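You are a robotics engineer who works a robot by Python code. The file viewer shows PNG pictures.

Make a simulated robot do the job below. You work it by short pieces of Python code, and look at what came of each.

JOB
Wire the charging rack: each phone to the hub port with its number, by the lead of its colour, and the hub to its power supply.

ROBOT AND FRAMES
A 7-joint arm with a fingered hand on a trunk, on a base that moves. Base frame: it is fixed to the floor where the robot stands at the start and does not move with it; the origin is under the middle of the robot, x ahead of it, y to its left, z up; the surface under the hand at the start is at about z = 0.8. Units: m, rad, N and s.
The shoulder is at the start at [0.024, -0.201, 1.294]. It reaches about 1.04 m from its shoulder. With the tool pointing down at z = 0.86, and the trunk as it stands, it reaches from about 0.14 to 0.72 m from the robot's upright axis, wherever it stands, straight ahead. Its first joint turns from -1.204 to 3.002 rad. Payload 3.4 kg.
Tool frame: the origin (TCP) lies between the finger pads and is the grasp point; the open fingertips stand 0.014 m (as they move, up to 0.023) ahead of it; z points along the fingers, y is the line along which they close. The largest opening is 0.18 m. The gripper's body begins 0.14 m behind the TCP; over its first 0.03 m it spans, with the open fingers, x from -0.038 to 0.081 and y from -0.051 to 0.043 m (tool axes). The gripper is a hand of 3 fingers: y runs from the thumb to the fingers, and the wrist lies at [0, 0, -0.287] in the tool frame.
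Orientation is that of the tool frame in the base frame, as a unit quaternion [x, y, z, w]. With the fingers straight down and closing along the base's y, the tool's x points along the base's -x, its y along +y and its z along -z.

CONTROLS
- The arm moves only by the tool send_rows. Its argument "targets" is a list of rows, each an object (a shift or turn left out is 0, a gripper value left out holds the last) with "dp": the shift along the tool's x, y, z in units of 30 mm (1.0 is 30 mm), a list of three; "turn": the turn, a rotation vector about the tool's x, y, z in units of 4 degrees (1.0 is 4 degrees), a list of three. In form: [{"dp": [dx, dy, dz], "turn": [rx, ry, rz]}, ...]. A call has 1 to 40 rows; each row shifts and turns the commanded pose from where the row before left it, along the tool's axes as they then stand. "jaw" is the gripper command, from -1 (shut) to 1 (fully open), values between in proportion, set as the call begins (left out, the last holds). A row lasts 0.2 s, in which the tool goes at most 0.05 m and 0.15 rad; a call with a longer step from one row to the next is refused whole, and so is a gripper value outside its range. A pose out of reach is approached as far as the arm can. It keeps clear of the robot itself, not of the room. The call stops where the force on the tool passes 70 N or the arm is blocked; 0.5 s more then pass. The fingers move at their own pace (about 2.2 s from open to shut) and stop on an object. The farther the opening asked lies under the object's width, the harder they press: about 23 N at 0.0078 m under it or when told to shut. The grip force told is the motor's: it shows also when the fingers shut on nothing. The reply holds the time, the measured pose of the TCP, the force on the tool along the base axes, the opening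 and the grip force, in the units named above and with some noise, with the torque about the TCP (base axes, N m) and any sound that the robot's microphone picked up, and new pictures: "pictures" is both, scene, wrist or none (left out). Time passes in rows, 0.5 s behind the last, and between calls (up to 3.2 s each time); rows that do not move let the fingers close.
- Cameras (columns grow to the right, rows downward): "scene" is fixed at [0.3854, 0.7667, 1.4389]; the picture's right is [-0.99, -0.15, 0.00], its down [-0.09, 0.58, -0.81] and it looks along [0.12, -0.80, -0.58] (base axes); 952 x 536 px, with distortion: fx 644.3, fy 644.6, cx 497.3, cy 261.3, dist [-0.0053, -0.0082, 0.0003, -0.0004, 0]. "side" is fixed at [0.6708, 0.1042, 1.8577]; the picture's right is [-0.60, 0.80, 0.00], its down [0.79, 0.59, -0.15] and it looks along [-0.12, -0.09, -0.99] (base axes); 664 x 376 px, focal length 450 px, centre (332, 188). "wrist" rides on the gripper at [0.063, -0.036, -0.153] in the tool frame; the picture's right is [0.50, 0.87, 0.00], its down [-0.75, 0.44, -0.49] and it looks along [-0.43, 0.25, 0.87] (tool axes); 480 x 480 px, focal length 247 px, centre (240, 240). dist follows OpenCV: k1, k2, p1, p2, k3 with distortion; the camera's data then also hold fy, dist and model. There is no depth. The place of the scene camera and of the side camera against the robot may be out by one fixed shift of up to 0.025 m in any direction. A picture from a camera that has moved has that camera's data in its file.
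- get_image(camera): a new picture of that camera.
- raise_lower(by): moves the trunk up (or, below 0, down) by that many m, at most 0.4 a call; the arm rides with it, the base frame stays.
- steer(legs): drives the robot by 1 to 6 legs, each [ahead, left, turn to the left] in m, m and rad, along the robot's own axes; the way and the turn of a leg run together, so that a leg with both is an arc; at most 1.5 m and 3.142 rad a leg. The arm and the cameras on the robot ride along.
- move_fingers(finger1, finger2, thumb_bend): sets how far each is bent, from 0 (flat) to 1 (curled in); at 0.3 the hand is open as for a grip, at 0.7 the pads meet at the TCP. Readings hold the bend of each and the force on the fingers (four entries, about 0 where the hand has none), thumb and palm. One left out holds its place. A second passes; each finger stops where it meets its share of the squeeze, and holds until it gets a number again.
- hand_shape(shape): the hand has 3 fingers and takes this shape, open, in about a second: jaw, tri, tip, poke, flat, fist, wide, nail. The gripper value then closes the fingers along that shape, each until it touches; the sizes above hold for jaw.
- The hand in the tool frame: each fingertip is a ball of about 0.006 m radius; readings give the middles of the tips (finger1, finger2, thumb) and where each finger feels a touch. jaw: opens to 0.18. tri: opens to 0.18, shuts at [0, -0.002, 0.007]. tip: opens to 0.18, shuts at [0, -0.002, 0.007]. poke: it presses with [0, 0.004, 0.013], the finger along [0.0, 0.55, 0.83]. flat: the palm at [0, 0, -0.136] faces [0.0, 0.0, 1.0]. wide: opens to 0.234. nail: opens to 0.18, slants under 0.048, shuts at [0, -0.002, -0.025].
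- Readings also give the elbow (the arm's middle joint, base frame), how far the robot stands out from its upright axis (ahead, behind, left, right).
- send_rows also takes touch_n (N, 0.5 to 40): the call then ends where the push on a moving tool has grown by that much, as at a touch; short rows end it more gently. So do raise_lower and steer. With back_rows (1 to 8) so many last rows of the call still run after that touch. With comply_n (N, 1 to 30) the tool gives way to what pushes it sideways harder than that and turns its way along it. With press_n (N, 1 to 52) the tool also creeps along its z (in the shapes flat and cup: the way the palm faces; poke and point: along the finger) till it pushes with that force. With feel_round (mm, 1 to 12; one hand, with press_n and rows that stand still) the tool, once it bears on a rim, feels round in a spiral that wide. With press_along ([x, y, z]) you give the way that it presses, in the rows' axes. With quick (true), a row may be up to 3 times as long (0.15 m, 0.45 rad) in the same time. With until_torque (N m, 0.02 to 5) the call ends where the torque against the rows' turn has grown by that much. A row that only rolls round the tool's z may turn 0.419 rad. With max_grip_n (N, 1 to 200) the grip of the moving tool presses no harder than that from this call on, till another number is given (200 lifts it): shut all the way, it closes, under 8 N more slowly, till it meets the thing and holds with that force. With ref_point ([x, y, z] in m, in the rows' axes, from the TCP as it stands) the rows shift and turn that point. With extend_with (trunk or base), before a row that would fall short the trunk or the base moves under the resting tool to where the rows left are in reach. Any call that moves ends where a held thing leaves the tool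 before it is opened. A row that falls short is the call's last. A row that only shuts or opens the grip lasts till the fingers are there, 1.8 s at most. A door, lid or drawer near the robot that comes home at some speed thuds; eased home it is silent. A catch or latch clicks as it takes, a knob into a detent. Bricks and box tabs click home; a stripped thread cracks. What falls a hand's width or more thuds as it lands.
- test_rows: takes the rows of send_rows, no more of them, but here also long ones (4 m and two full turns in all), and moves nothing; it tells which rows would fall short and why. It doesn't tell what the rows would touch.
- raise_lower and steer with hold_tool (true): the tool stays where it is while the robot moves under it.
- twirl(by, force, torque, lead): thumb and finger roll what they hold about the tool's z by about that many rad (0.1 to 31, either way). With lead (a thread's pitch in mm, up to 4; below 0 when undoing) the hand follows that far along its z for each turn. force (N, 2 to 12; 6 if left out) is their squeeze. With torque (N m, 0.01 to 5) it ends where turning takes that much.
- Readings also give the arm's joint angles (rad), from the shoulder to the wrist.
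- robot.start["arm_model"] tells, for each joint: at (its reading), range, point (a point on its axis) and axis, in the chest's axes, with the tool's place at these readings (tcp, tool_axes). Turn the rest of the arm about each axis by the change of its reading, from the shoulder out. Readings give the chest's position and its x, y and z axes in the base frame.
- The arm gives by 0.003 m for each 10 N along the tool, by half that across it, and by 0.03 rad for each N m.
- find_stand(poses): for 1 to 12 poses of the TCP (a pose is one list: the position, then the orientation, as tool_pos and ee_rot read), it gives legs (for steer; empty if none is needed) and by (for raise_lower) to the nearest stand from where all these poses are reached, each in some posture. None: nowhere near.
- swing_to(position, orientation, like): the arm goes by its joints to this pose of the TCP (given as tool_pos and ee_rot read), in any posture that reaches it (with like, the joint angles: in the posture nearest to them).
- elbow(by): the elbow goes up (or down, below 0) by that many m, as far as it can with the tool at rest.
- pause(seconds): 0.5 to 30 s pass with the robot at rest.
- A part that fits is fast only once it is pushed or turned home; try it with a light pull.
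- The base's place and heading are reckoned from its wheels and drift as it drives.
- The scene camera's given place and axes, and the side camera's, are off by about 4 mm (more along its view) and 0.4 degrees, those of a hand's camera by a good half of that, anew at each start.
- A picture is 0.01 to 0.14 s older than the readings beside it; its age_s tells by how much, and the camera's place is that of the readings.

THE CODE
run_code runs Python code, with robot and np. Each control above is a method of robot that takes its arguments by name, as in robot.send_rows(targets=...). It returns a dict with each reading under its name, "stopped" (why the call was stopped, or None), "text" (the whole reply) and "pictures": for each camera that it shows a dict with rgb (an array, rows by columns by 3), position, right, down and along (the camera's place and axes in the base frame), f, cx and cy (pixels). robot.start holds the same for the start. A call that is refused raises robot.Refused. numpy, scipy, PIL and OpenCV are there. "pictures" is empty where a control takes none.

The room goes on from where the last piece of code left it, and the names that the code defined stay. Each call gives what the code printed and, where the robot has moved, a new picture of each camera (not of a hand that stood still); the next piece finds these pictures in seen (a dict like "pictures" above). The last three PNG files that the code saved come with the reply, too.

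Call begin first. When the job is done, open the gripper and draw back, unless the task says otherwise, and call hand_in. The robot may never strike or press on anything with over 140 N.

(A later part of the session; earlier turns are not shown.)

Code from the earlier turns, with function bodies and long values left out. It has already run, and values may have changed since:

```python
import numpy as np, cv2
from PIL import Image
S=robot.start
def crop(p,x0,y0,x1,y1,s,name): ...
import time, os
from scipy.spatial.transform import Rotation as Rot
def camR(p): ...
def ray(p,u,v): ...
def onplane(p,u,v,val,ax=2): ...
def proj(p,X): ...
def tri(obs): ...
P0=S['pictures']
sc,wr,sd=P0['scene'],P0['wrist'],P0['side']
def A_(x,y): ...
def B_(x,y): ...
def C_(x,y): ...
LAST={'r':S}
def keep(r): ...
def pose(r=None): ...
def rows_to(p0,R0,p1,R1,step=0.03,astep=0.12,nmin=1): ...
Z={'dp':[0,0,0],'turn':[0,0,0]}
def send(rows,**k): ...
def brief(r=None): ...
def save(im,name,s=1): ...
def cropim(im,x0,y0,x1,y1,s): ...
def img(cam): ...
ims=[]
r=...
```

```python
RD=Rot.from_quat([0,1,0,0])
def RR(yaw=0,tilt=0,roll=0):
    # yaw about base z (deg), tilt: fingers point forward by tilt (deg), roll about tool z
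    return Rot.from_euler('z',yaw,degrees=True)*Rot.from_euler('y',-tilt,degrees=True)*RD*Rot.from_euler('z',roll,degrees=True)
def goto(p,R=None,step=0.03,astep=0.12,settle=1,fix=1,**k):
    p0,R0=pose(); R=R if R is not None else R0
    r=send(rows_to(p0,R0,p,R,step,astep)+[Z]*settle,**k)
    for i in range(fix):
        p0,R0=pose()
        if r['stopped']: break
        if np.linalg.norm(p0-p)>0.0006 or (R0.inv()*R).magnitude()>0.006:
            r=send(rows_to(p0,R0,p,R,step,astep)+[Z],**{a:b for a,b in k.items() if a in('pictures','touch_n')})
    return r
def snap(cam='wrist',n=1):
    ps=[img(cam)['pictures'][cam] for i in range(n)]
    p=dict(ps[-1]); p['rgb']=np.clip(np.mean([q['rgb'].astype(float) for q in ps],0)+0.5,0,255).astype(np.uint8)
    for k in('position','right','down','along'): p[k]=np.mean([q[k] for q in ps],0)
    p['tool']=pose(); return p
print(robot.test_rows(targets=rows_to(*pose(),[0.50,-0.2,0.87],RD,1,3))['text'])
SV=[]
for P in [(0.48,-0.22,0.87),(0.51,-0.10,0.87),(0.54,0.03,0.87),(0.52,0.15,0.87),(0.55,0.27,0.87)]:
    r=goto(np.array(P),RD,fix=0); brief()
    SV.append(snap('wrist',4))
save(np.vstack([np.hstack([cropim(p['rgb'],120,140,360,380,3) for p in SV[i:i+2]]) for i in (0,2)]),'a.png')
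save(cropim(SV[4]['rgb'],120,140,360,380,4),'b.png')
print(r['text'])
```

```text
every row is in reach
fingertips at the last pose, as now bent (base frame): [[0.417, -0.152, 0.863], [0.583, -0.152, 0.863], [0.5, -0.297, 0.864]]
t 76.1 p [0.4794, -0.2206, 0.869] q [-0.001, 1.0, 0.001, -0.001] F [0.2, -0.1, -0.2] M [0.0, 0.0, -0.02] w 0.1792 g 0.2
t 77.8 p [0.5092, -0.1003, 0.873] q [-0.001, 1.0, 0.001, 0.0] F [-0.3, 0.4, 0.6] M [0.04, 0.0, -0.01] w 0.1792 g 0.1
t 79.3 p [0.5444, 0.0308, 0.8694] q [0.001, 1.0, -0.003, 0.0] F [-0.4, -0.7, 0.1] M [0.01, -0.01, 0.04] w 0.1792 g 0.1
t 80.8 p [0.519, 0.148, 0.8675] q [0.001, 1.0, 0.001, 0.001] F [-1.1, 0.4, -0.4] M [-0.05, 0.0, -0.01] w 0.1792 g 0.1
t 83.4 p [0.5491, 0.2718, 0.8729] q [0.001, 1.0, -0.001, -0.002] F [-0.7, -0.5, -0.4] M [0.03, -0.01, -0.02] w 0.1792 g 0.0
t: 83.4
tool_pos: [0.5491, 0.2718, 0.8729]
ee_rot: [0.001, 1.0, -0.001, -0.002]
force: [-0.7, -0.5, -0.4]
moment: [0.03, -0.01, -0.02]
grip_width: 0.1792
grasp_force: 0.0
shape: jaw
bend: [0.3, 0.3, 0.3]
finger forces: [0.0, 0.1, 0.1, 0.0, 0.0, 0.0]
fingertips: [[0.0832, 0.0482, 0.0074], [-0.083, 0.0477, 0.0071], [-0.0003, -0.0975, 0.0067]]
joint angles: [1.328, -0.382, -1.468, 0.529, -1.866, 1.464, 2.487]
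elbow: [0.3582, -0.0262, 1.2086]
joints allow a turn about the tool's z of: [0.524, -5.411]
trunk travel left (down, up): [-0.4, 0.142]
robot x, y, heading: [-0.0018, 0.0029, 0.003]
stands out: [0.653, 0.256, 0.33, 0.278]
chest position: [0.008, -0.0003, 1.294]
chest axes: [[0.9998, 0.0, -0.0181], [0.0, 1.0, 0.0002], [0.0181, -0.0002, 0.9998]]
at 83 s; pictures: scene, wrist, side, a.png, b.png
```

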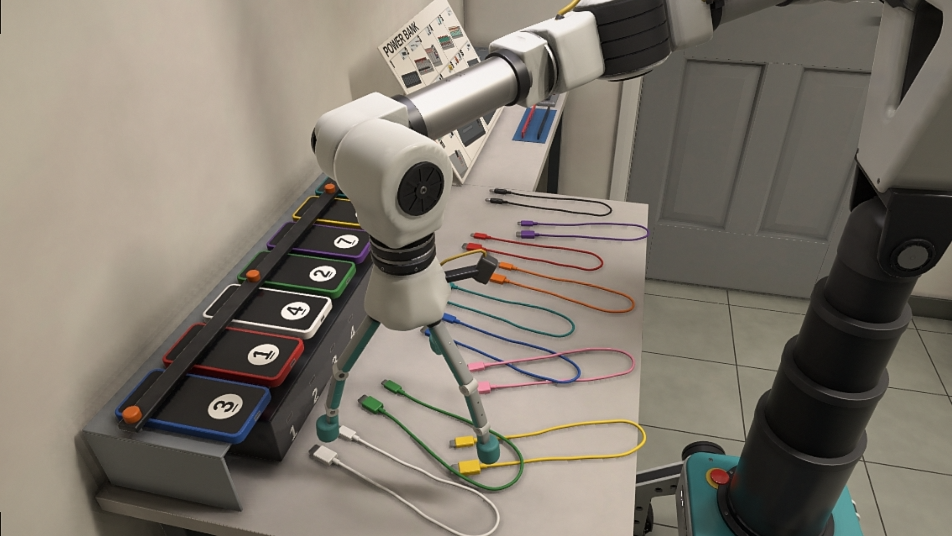

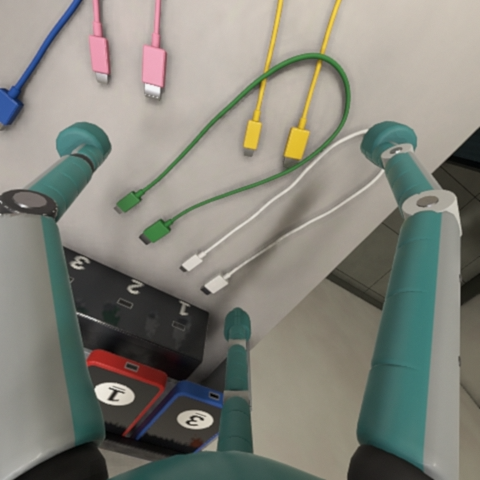

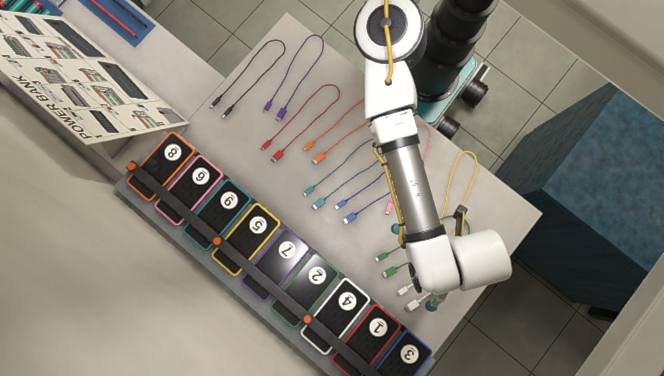

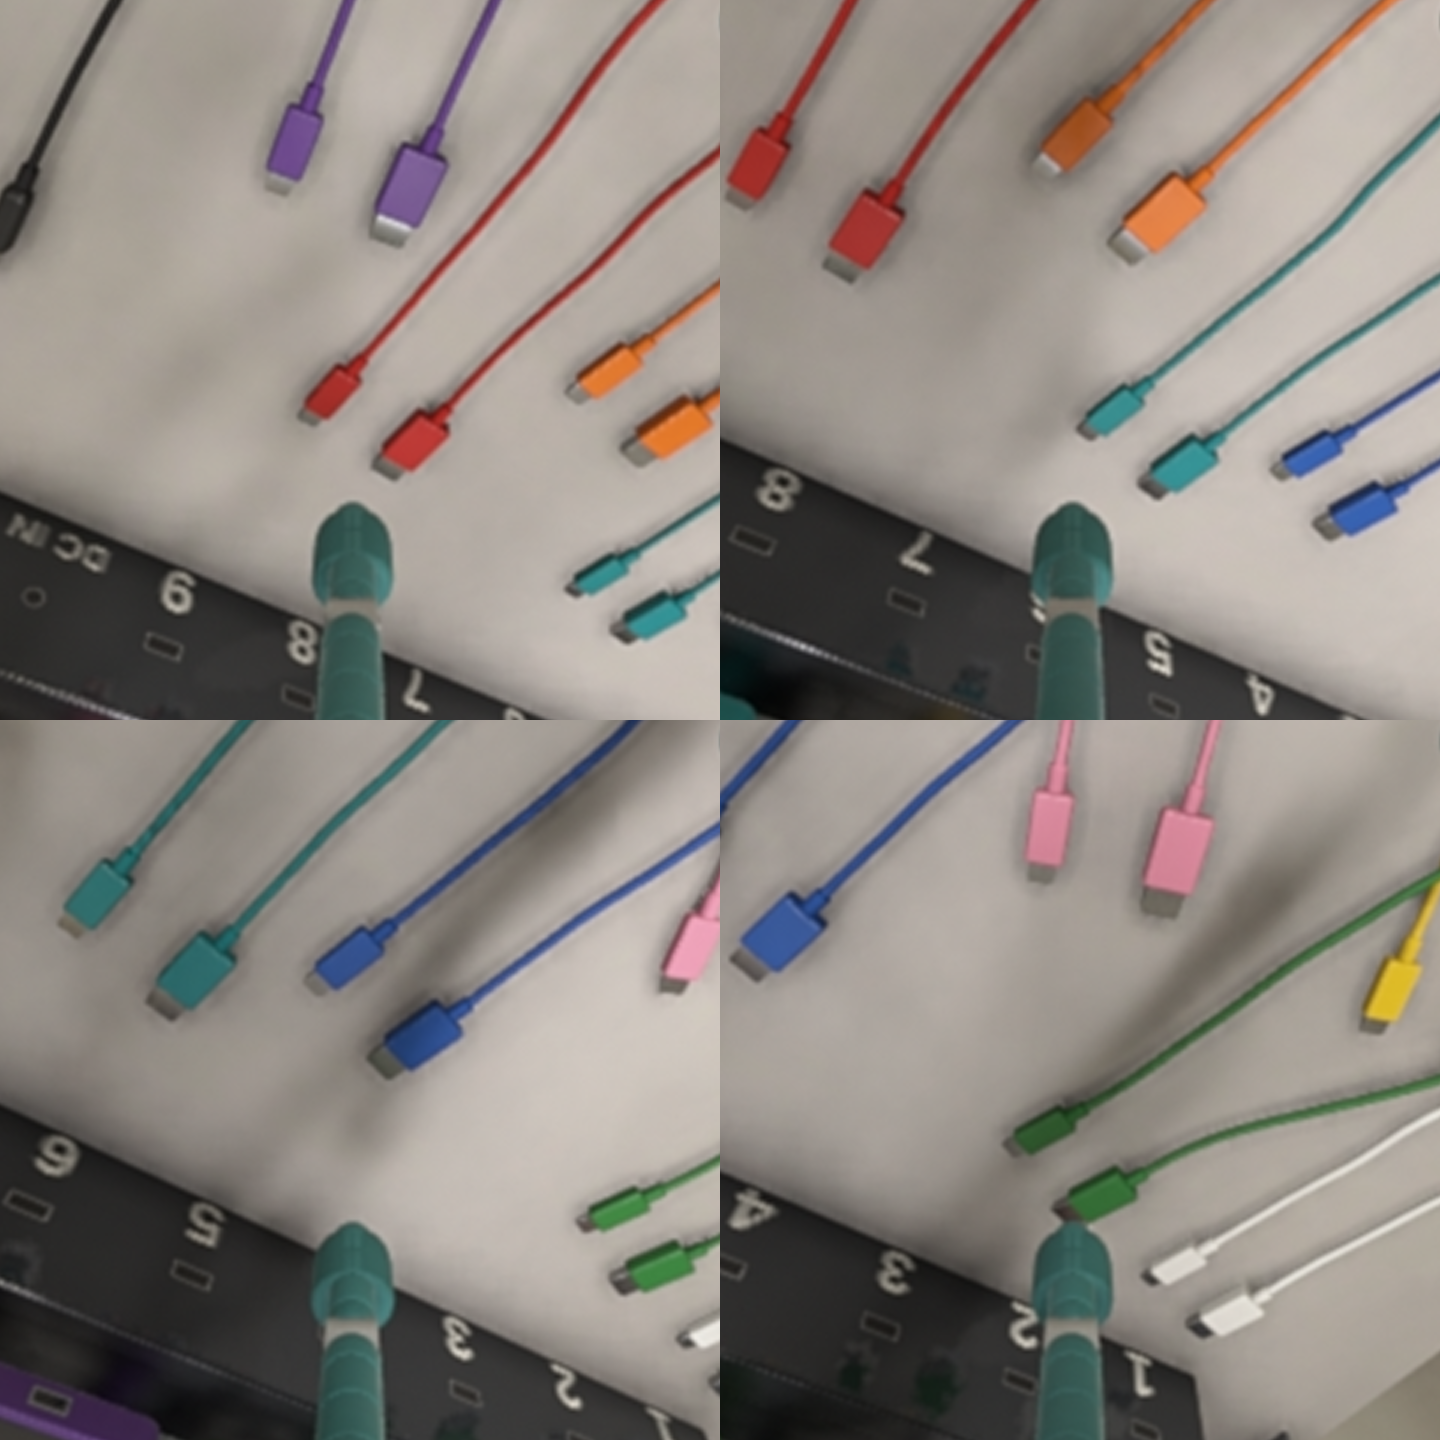

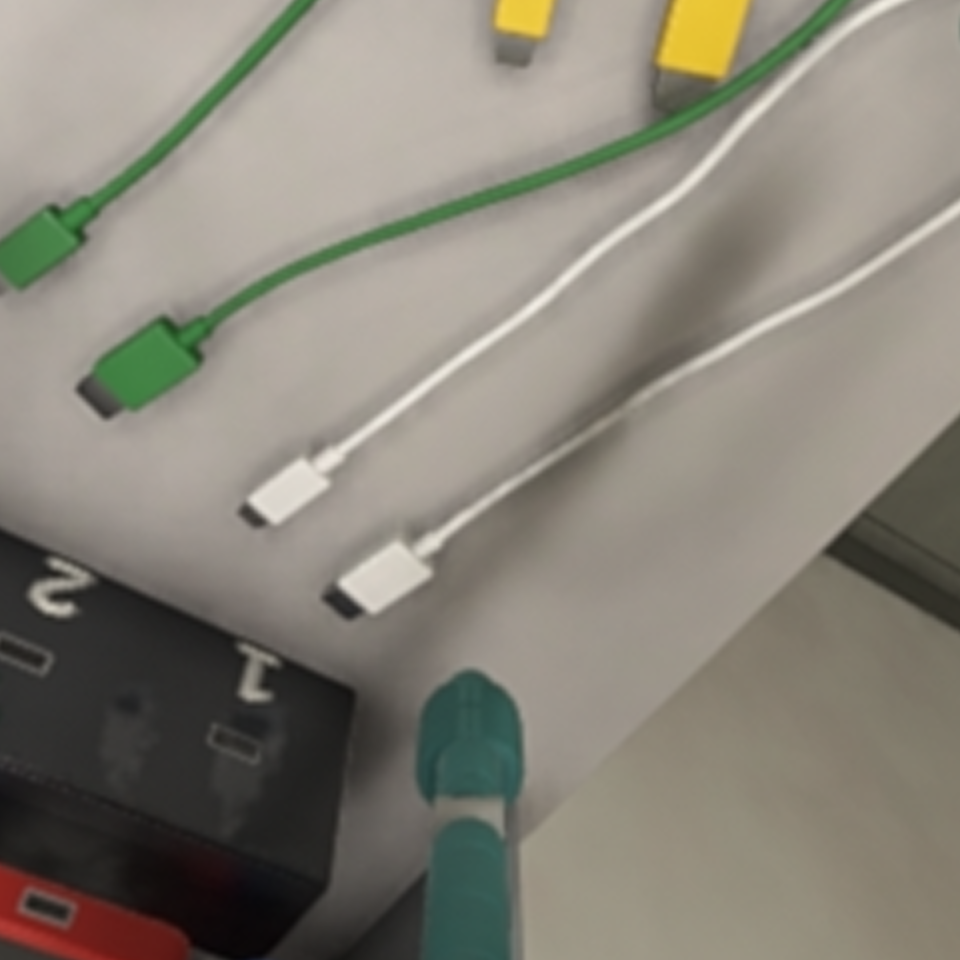

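```python
def rect(p,O,ex,ey,w,h,res=0.0002):
    # plane picture: columns along ex, rows along ey, centre O
    nx,ny=int(round(w/res)),int(round(h/res))
    a=(np.arange(nx)-(nx-1)/2)*res;b=(np.arange(ny)-(ny-1)/2)*res
    X=np.array(O)[None,None]+a[None,:,None]*np.array(ex)[None,None]+b[:,None,None]*np.array(ey)[None,None]
    uv=proj(p,X.reshape(-1,3)).reshape(ny,nx,2).astype(np.float32)
    return cv2.remap(p['rgb'],uv[...,0],uv[...,1],cv2.INTER_CUBIC)
def top(p,x,y,z=0.808,w=0.1,h=0.08,res=0.0002,grid=0.01):
    im=rect(p,[x,y,z],[0,-1,0],[-1,0,0],w,h,res)
    if grid:
        im=im.copy();ny,nx=im.shape[:2]
        for gx in np.arange(np.ceil((x-h/2)/grid),np.floor((x+h/2)/grid)+1):
            for gy in np.arange(np.ceil((y-w/2)/grid),np.floor((y+w/2)/grid)+1):
                u=int(round((y-gy*grid)/res+(nx-1)/2));v=int(round((x-gx*grid)/res+(ny-1)/2))
                cv2.circle(im,(u,v),1,(255,0,255),-1)
                if abs(gx*grid-(x+h/2))<grid*0.999 or v<grid/res-1: cv2.putText(im,'%d'%round(gy*grid*1000),(u-12,12),0,0.35,(0,0,0),1)
                if u<grid/res-1: cv2.putText(im,'%d'%round(gx*grid*1000),(0,v+4),0,0.35,(0,0,0),1)
    return im
save(np.vstack([np.hstack([top(SV[1],0.54,-0.085,w=0.14,h=0.1),top(SV[2],0.58,0.02,w=0.14,h=0.1)]),np.hstack([top(SV[4],0.49,0.16,w=0.14,h=0.1),top(SV[0],0.53,-0.31,w=0.14,h=0.1)])]),'a.png')
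save(SV[0]['rgb'],'b.png',2.5)
```

```text
at 83 s; pictures: a.png, b.png
```

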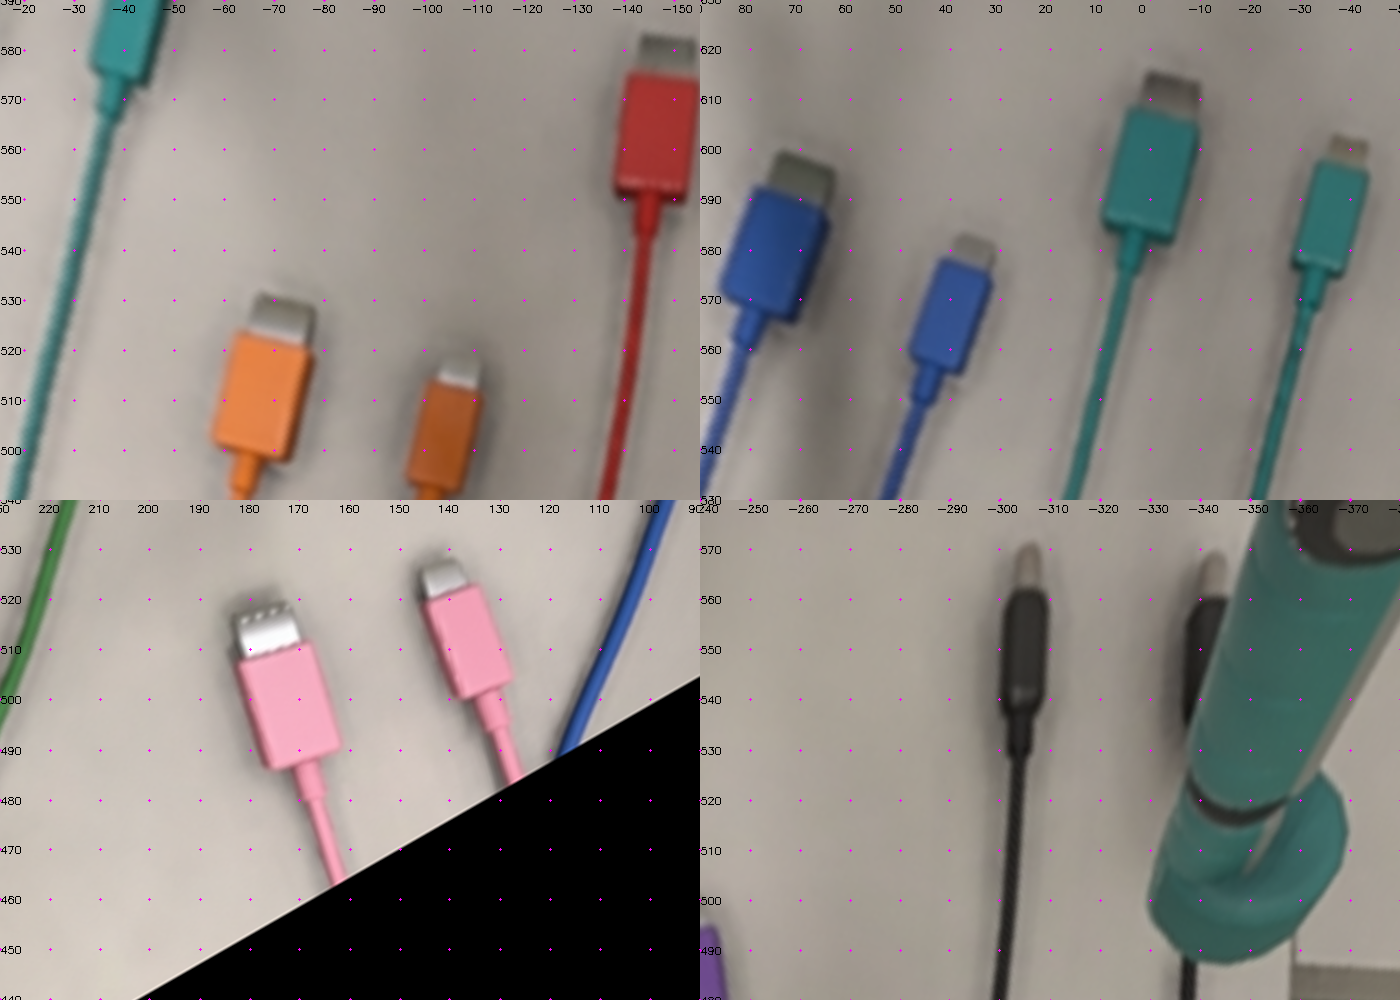

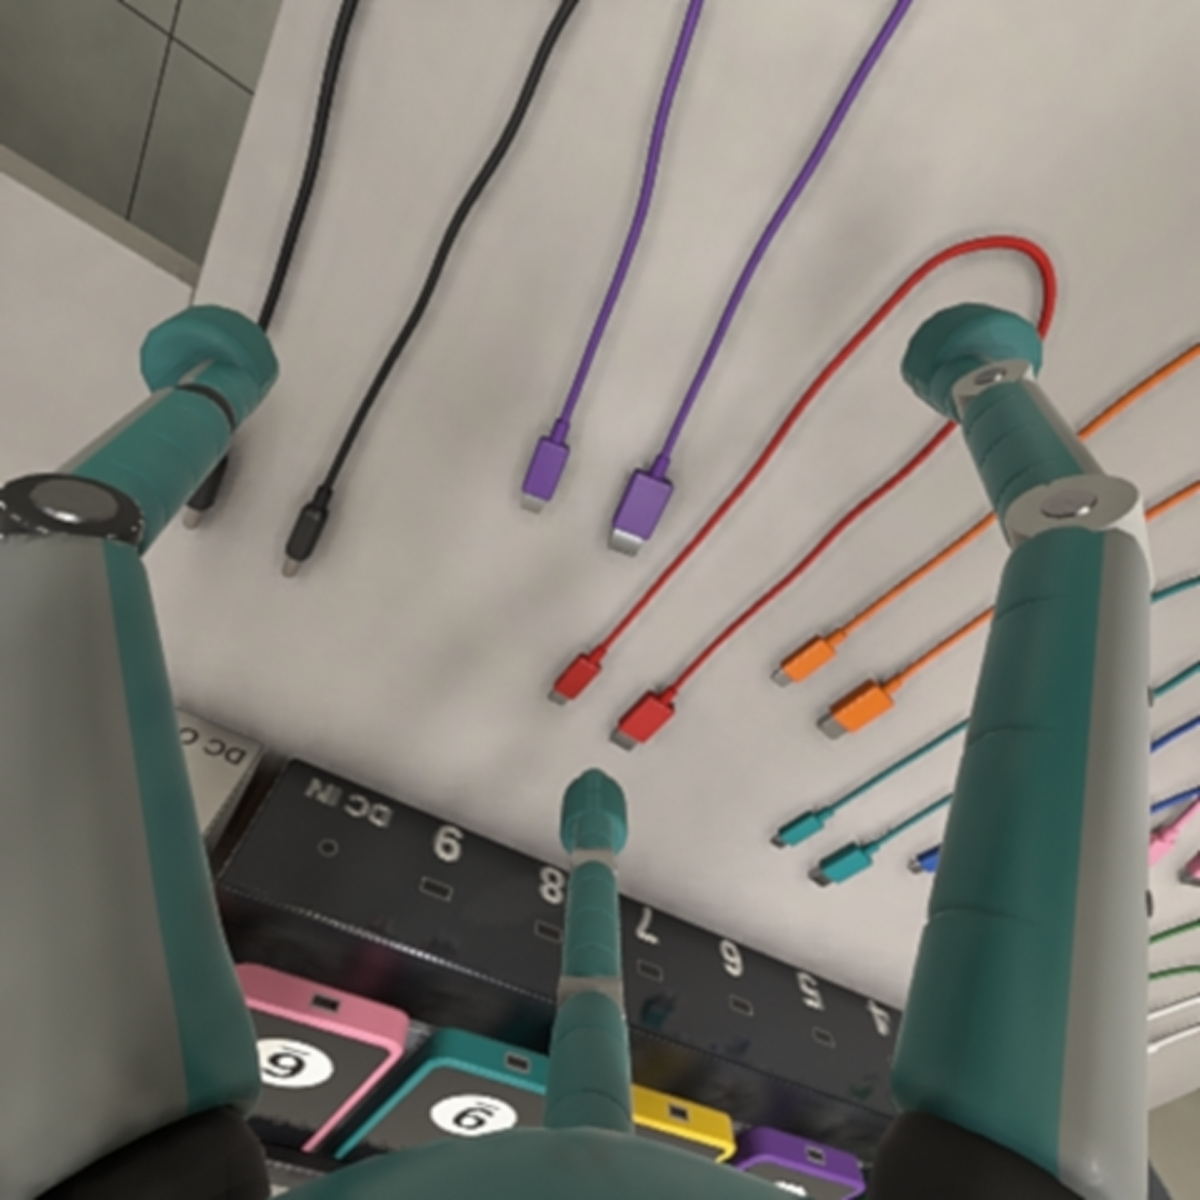

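```python
goto(np.array([0.48,0.2,1.1]),RD,fix=0)
Rc=Rot.from_euler('x',35,degrees=True)*RD
for P in [(0.41,0.48,1.22),(0.41,0.52,1.25),(0.42,0.44,1.2)]:
    print(P,robot.test_rows(targets=rows_to(*pose(),P,Rc,1,3))['text'])
```

```text
(0.41, 0.48, 1.22) every row is in reach
fingertips at the last pose, as now bent (base frame): [[0.327, 0.525, 1.242], [0.493, 0.525, 1.242], [0.41, 0.406, 1.159]]
(0.41, 0.52, 1.25) would fall short: row 1 (row 1: joint 2 at its end (1 is at the shoulder); short by 0.064 m and 0.105 rad; no clear posture reaches the last pose from here; it does with the base 0.071 m ahead and 0.071 to the left; it does with the tool turned by [0.192, 0.157, 0.105] rad about the base axes; with extend_with the robot looks for a place from which the rows are in reach)
fingertips at the last pose, as now bent (base frame): [[0.326, 0.565, 1.272], [0.492, 0.565, 1.272], [0.41, 0.446, 1.189]]
(0.42, 0.44, 1.2) every row is in reach
fingertips at the last pose, as now bent (base frame): [[0.337, 0.485, 1.222], [0.503, 0.485, 1.223], [0.42, 0.366, 1.139]]
at 87 s; pictures: scene, wrist, side
```

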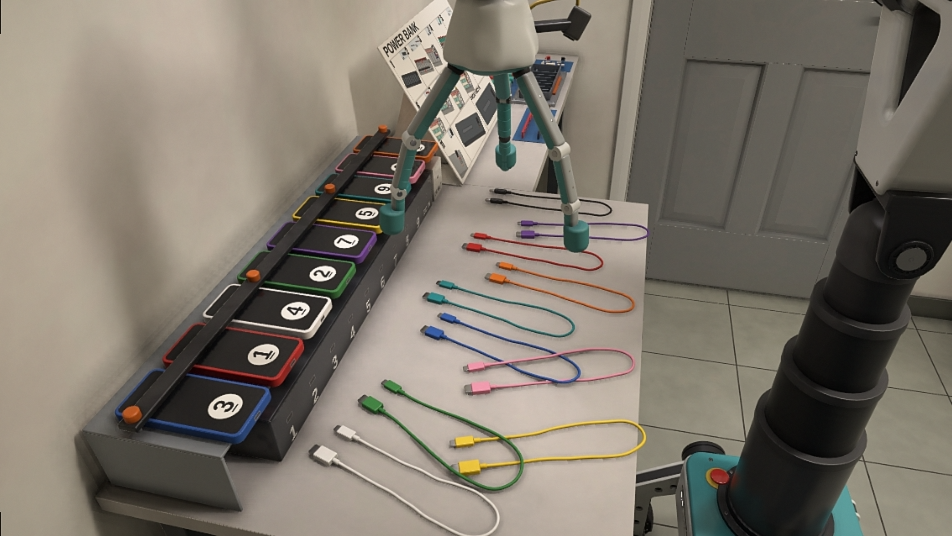

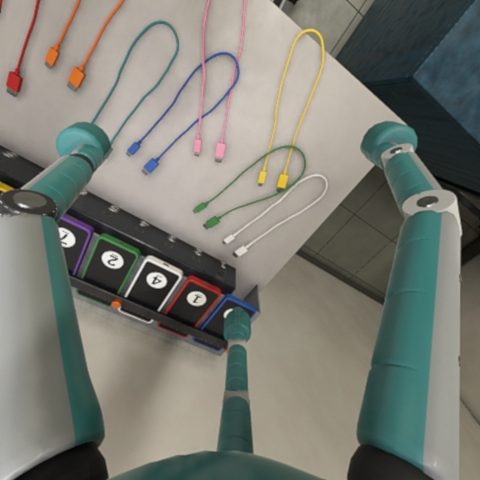

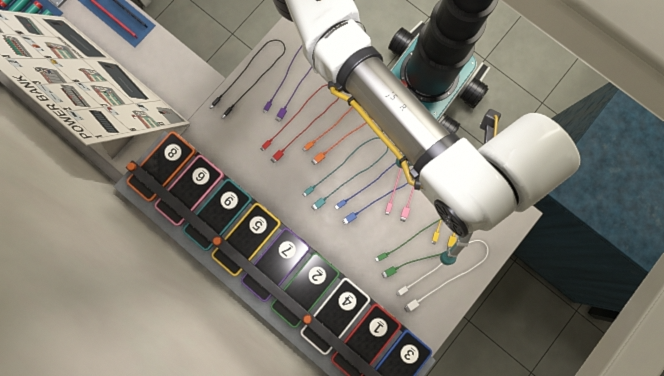

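```python
send([Z]*10,jaw=-0.7)
Rc=Rot.from_euler('x',35,degrees=True)*RD*Rot.from_euler('z',-38,degrees=True)
goto(np.array([0.43,0.48,1.20]),Rc,fix=0);brief()
HP=[]
for j in(-0.7,-0.85,-1):
    r=send([Z]*3,jaw=j); p=snap('scene',3);p['tips']=r['fingertips'];HP.append(p);print(r['fingertips'])
def handrect(p,ang,w=0.13,h=0.13,res=0.0002,zc=-0.04):
    P,R=p['tool'];e=R.apply([np.cos(np.radians(ang)),np.sin(np.radians(ang)),0]);ez=R.apply([0,0,1])
    im=rect(p,P+ez*zc,e,ez,w,h,res).copy();ny,nx=im.shape[:2]
    for a in np.arange(-0.06,0.061,0.01):
        for b in np.arange(-0.1,0.031,0.01):
            cv2.circle(im,(int(a/res+nx/2),int((b-zc)/res+ny/2)),2 if abs(a)+abs(b)>1e-6 else 5,(255,0,255),-1)
    return im
save(np.hstack([handrect(HP[0],30),handrect(HP[2],30)]),'a.png')
save(np.hstack([cropim(p['rgb'],400,220,560,370,3) for p in HP]),'b.png')
```

```text
t 94.7 p [0.4293, 0.481, 1.2015] q [-0.312, 0.902, 0.281, 0.101] F [0.5, -0.3, 0.8] M [0.05, -0.02, 0.0] w 0.0273 g 0.0
[[0.0167, 0.0092, 0.0072], [-0.0164, 0.0098, 0.0078], [-0.0002, -0.0201, 0.0074]]
[[0.0105, 0.006, 0.0069], [-0.0109, 0.0061, 0.0091], [0.0001, -0.0131, 0.0069]]
[[0.004, 0.0032, 0.0075], [-0.0037, 0.0029, 0.0078], [-0.0009, -0.0036, 0.007]]
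at 98 s; pictures: scene, wrist, side, a.png, b.png
```

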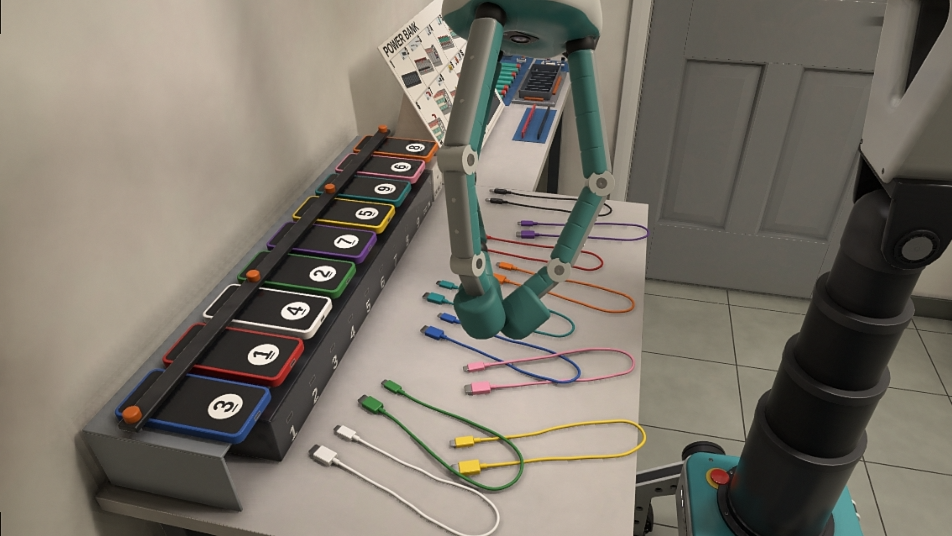

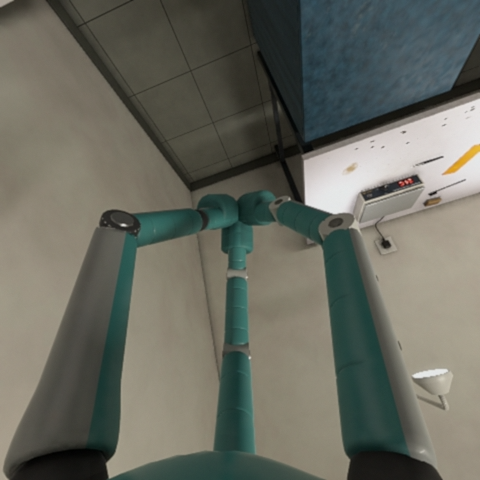

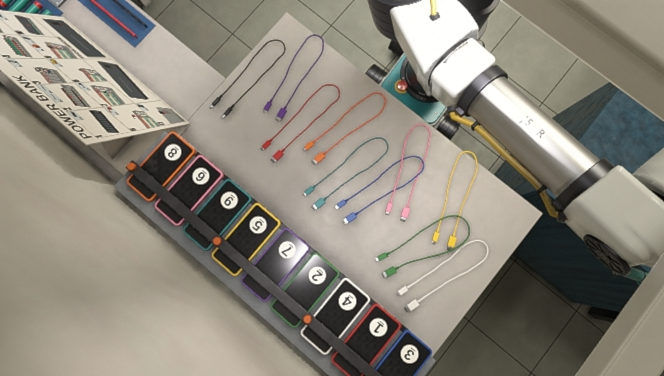

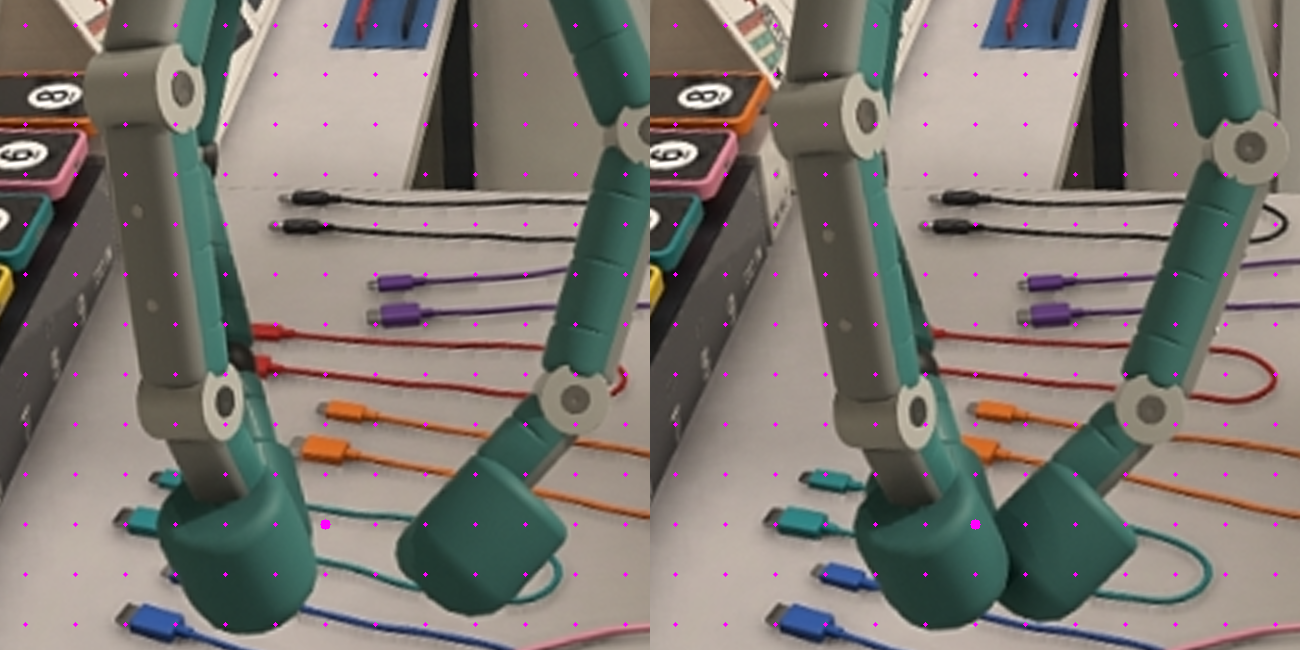

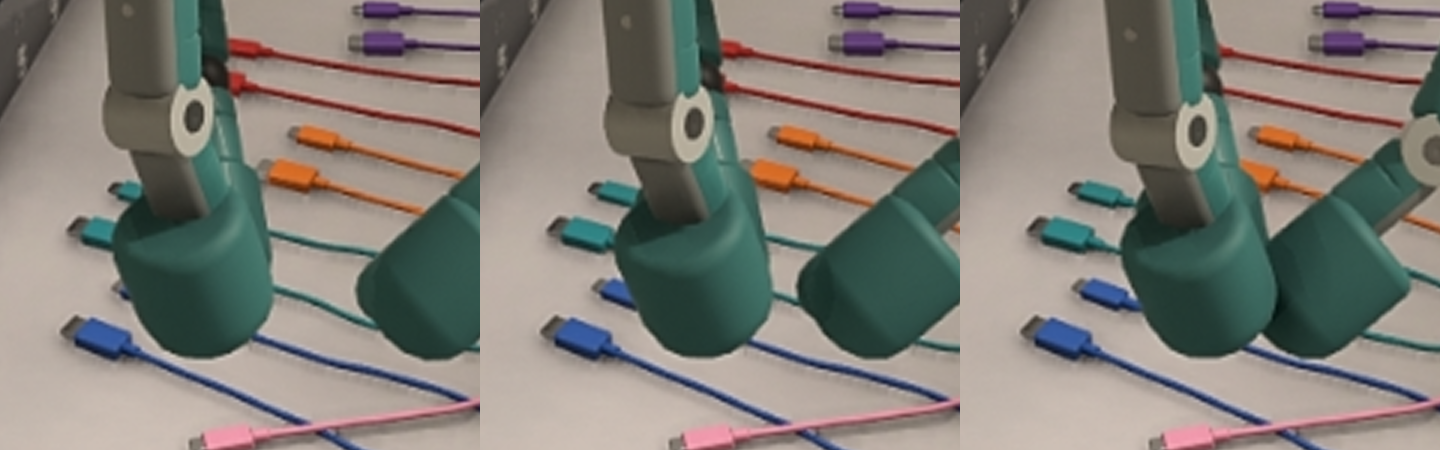

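```python
goto(np.array([0.48,0.2,1.1]),RD,fix=0,jaw=1)
def tipsW(r=None):
    r=r or LAST['r'];P,R=pose(r);return P+R.apply(np.array(r['fingertips']))
def touch(d,dist,n=2.0,step=0.002,**k):
    P,R=pose();d=np.array(d,float);d/=np.linalg.norm(d)
    r=keep(robot.send_rows(targets=rows_to(P,R,P+d*dist,R,step),touch_n=n,**k))
    return r
def rest(n=3):
    return send([Z]*n)
goto(np.array([0.54,0.07,0.84]),RR(0,-8))
print(tipsW())
r=touch([0,0,-1],0.03);print(r['text']);print(tipsW())
r=rest();print(r['mean force'],tipsW())
```

```text
[[ 0.4564  0.1195  0.8449]
 [ 0.6215  0.12    0.8216]
 [ 0.5394 -0.0248  0.8337]]
t: 107.7
tool_pos: [0.5404, 0.0709, 0.8242]
ee_rot: [-0.001, 0.998, 0.001, -0.067]
force: [-0.1, -1.4, 0.6]
moment: [0.0, -0.05, 0.0]
grip_width: 0.1802
grasp_force: 0.1
shape: jaw
bend: [0.3, 0.3, 0.3]
finger forces: [0.0, 0.5, 0.1, 0.1, 0.0, 0.1]
fingertips: [[0.083, 0.0486, 0.0075], [-0.0838, 0.0488, 0.0079], [-0.0005, -0.0959, 0.0075]]
touch: [-, [-0.0855, 0.0474, 0.0133], -]
joint angles: [1.311, 0.147, -1.637, 1.042, -1.651, 1.426, 2.477]
elbow: [0.3932, -0.2222, 1.1917]
joints allow a turn about the tool's z of: [0.524, -5.411]
trunk travel left (down, up): [-0.402, 0.14]
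robot x, y, heading: [-0.0018, 0.0029, 0.003]
stands out: [0.686, 0.256, 0.239, 0.303]
chest position: [0.0086, -0.0032, 1.2962]
chest axes: [[0.9998, 0.0, -0.0177], [0.0, 1.0, 0.0022], [0.0177, -0.0022, 0.9998]]
stopped in row 11: the force on the tool changed by as much as was asked; the commanded pose now lies on the row's line, as far along as the tool got
[[ 0.4571  0.1193  0.828 ]
 [ 0.6223  0.1199  0.8053]
 [ 0.5401 -0.025   0.8165]]
[-0.18, -0.22, 0.35] [[ 0.4568  0.1196  0.828 ]
 [ 0.6224  0.1193  0.8061]
 [ 0.5399 -0.0247  0.8168]]
at 109 s; pictures: scene, wrist, side
```

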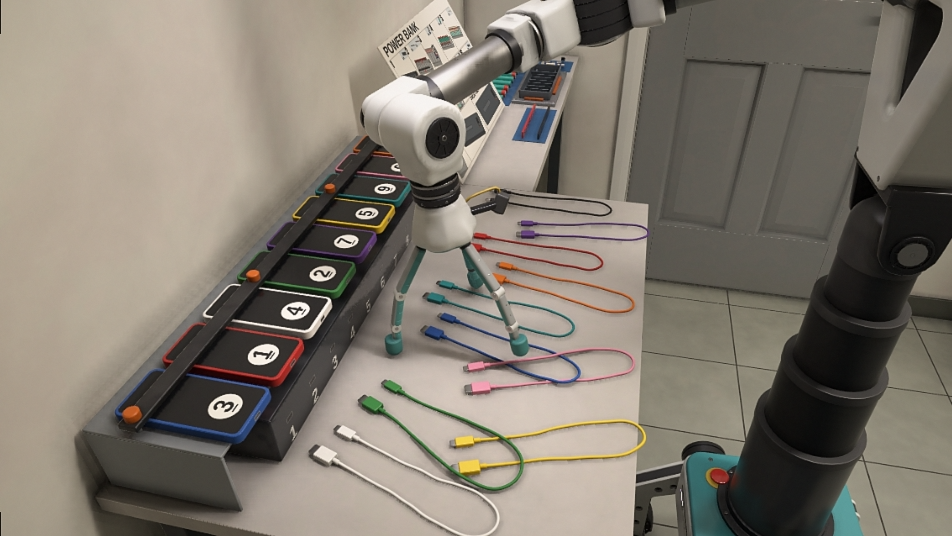

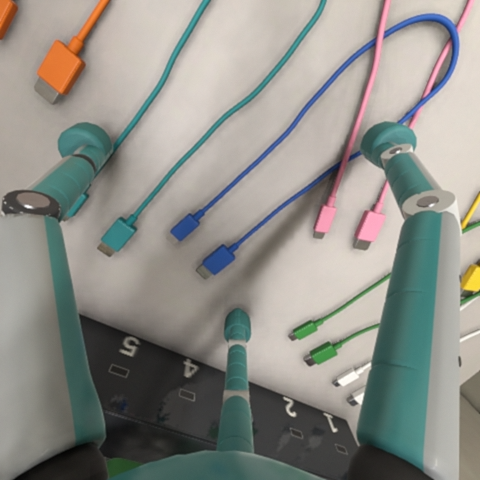

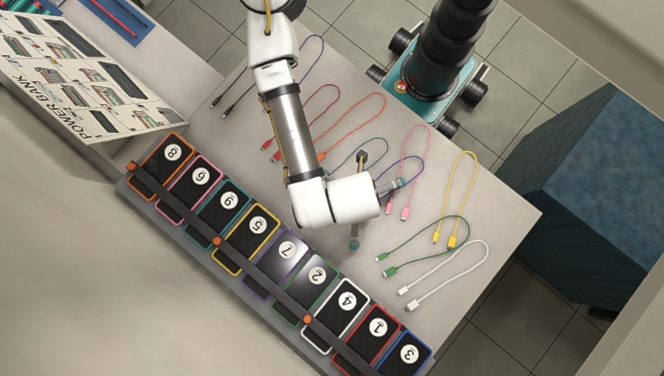

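```python
goto(np.array([0.55,0.09,0.88]),RD,fix=0)
send([Z]*10,jaw=-0.8)
goto(np.array([0.59,0.13,0.835]),RD)
r=touch([0,0,-1],0.03,n=3);print(r['stopped'],r['tool_pos'],r.get('touch'),r['finger forces']);print(r['fingertips'],tipsW())
save(cropim(snap('scene',3)['rgb'],360,300,480,400,8),'a.png')
goto(np.array([0.59,0.13,0.85]),RD,fix=0)
keep(robot.hand_shape(shape='nail'));send([Z]*12,jaw=-0.8)
r=touch([0,0,-1],0.075,n=3);print(r['stopped'],r['tool_pos'],r.get('touch'),r['finger forces']);print(r['fingertips'],tipsW())
save(cropim(snap('scene',3)['rgb'],360,300,480,400,8),'b.png')
goto(np.array([0.59,0.13,0.86]),RD,fix=0)
```

```text
stopped in row 13: the force on the tool changed by as much as was asked; the commanded pose now lies on the row's line, as far along as the tool got [0.589, 0.1317, 0.8146] [None, [-0.0133, 0.0063, 0.0158], None] [0.2, 0.4, 0.1, 0.0, 0.1, 0.0]
[[0.0126, 0.0087, 0.0067], [-0.0135, 0.0077, 0.0075], [0.0004, -0.0146, 0.0068]] [[0.5764 0.1404 0.8079]
 [0.6025 0.1394 0.8071]
 [0.5886 0.1171 0.8078]]
stopped in row 37: the force on the tool changed by as much as was asked; the commanded pose now lies on the row's line, as far along as the tool got [0.5914, 0.1289, 0.783] [None, None, [0.0002, -0.014, -0.0181]] [0.0, 0.0, 0.0, 0.0, 1.2, 0.0]
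[[0.0135, 0.0074, -0.0237], [-0.0126, 0.0082, -0.0236], [-0.0001, -0.0158, -0.0247]] [[0.5779 0.1363 0.8067]
 [0.604  0.1371 0.8066]
 [0.5915 0.1131 0.8077]]
at 136 s; pictures: scene, wrist, side, a.png, b.png
```

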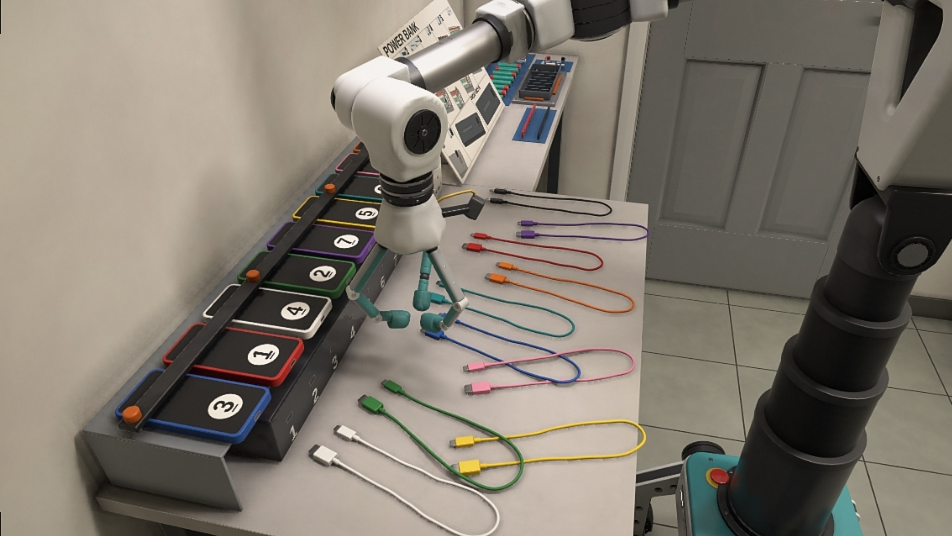

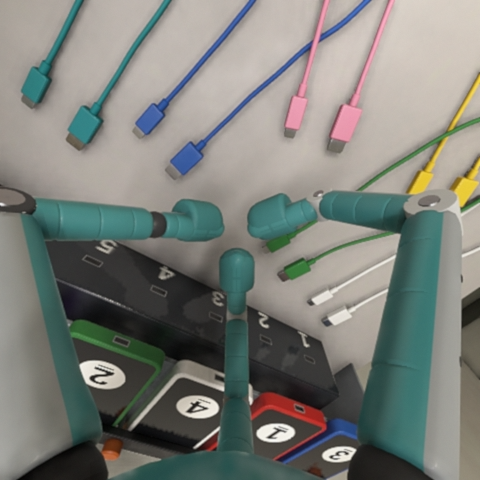

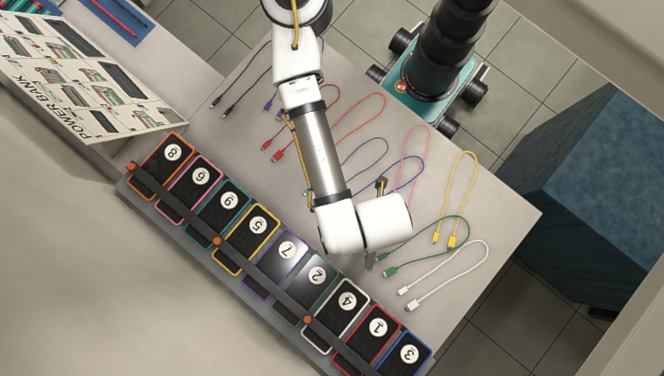

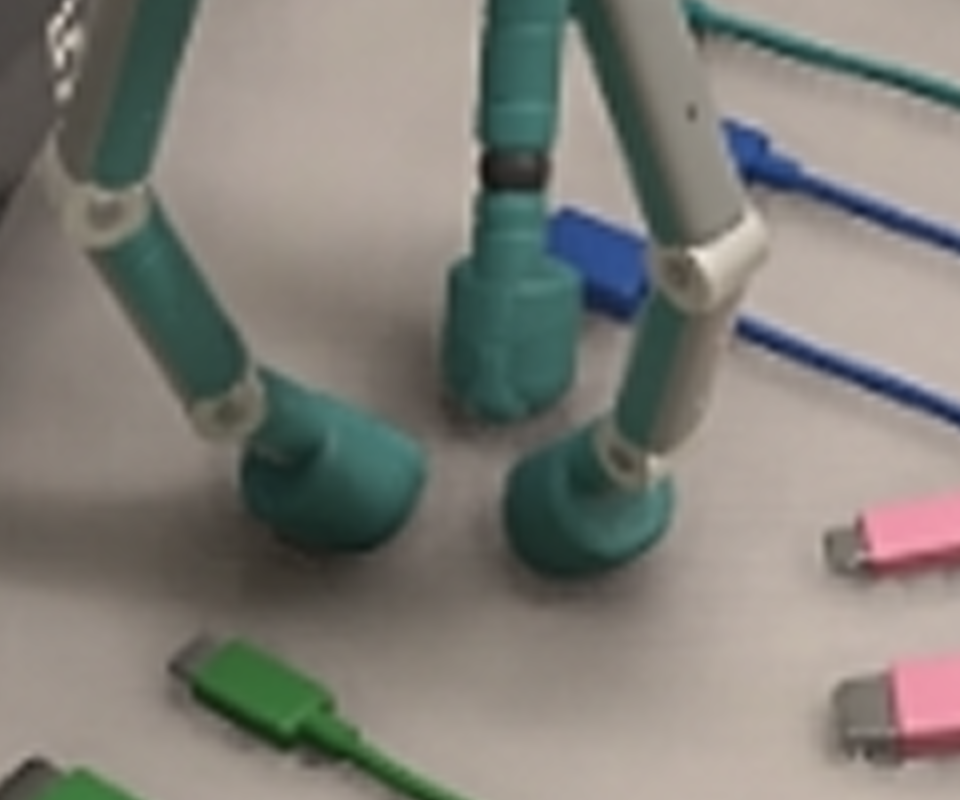

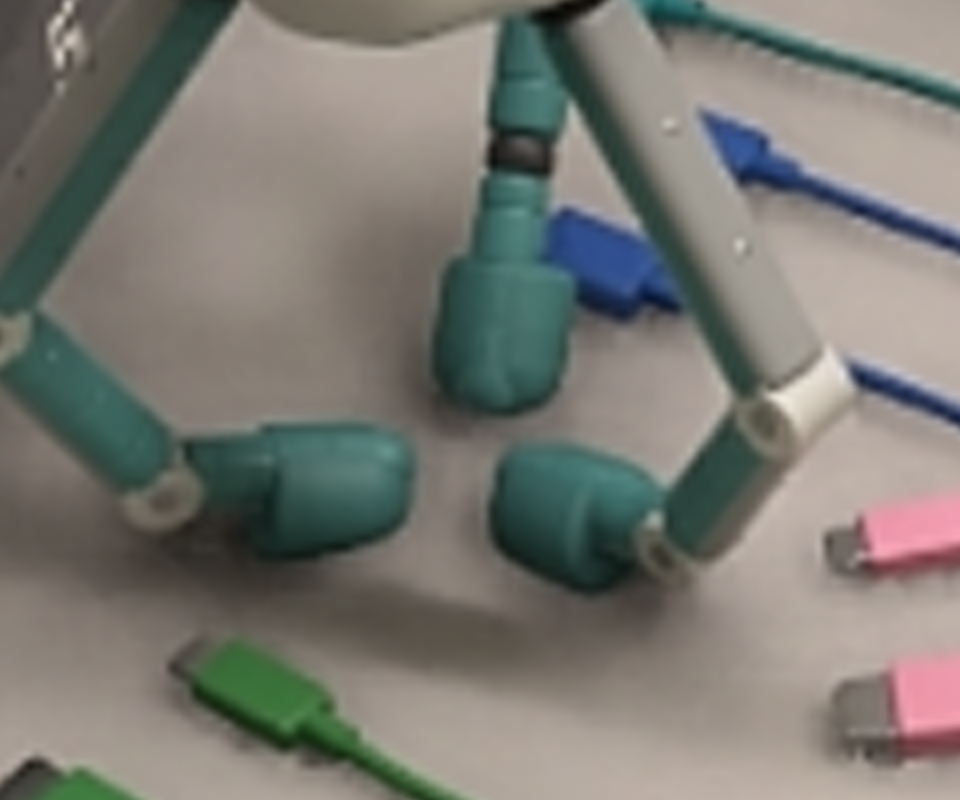

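```python
goto(np.array([0.55,0.08,0.95]),RD,fix=0)
keep(robot.hand_shape(shape='jaw'))
def fingers(**k):
    return keep(robot.move_fingers(**k))
fingers(finger1=1.0);fingers(finger1=1.0);fingers(finger2=0.62,thumb_bend=0.62);r=fingers(finger2=0.62,thumb_bend=0.62)
print(r['bend'],r['fingertips'],r['finger forces'])
def RW(yaw=-3.7,tilt=40): return RR(yaw,tilt,-30)
for P in [(0.68,0.34,0.9),(0.68,0.29,0.84),(0.65,-0.33,0.84),(0.48,-0.25,0.81),(0.48,0.25,0.81),(0.38,0.0,0.81)]:
    print(P,robot.test_rows(targets=rows_to(*pose(),P,RW(),1,3))['text'].split('\n')[0])
r=goto(np.array([0.62,0.08,0.87]),RW());print(r['text'])
ps=[img('wrist')['pictures']['wrist'] for i in range(5)]
print(np.array([np.r_[p['position'],p['along']] for p in ps]))
save(snap('wrist',4)['rgb'],'a.png',2.5)
```

```text
[0.86, 0.57, 0.62] [[-0.0334, -0.0189, -0.0257], [-0.0291, 0.017, 0.012], [-0.0005, -0.0345, 0.0123]] [0.0, 0.0, 0.0, 0.1, 0.0, 0.0]
(0.68, 0.34, 0.9) would fall short: row 1 (row 1: joint 2 at its end (1 is at the shoulder); short by 0.06 m and 0.175 rad; no clear posture reaches the last pose from here; it does with the base 0.071 m ahead and 0.071 to the left; it does with the tool turned by [0.192, -0.087, 0.157] rad about the base axes; with extend_with the robot looks for a place from which the rows are in reach)
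(0.68, 0.29, 0.84) would fall short: row 1 (row 1: joint 2, 5 at its end (1 is at the shoulder); short by 0.012 m and 0.035 rad; the last pose is in reach with the trunk moved by -0.1 m; with extend_with the robot looks for a place from which the rows are in reach)
(0.65, -0.33, 0.84) every row is in reach
(0.48, -0.25, 0.81) every row is in reach
(0.48, 0.25, 0.81) every row is in reach
(0.38, 0.0, 0.81) every row is in reach
t: 146.7
tool_pos: [0.6208, 0.0797, 0.8708]
ee_rot: [-0.211, 0.915, -0.098, 0.329]
force: [-0.1, 0.5, 0.3]
moment: [-0.01, 0.04, -0.02]
grip_width: 0.0647
grasp_force: 0.0
shape: fingers
bend: [0.98, 0.62, 0.61]
finger forces: [0.1, 0.0, 0.0, 0.1, 0.0, 0.0]
fingertips: [[-0.0397, -0.0219, -0.063], [-0.0211, 0.0124, 0.0065], [-0.0003, -0.0254, 0.0071]]
joint angles: [1.515, 0.14, -1.902, 1.559, -2.381, 1.272, 2.801]
elbow: [0.4078, -0.2244, 1.2545]
joints allow a turn about the tool's z of: [0.698, -6.109]
trunk travel left (down, up): [-0.402, 0.14]
robot x, y, heading: [-0.0018, 0.0029, 0.003]
stands out: [0.646, 0.256, 0.239, 0.298]
chest position: [0.0093, -0.0032, 1.2934]
chest axes: [[0.9998, 0.0, -0.0183], [0.0, 1.0, 0.0018], [0.0183, -0.0018, 0.9998]]
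[[ 0.4903  0.0265  0.9638  0.7757  0.3763 -0.5067]
 [ 0.4903  0.0265  0.9638  0.7757  0.3763 -0.5067]
 [ 0.4903  0.0265  0.9638  0.7757  0.3763 -0.5067]
 [ 0.4903  0.0265  0.9638  0.7757  0.3763 -0.5067]
 [ 0.4903  0.0265  0.9638  0.7757  0.3763 -0.5067]]
at 147 s; pictures: scene, wrist, side, a.png
```

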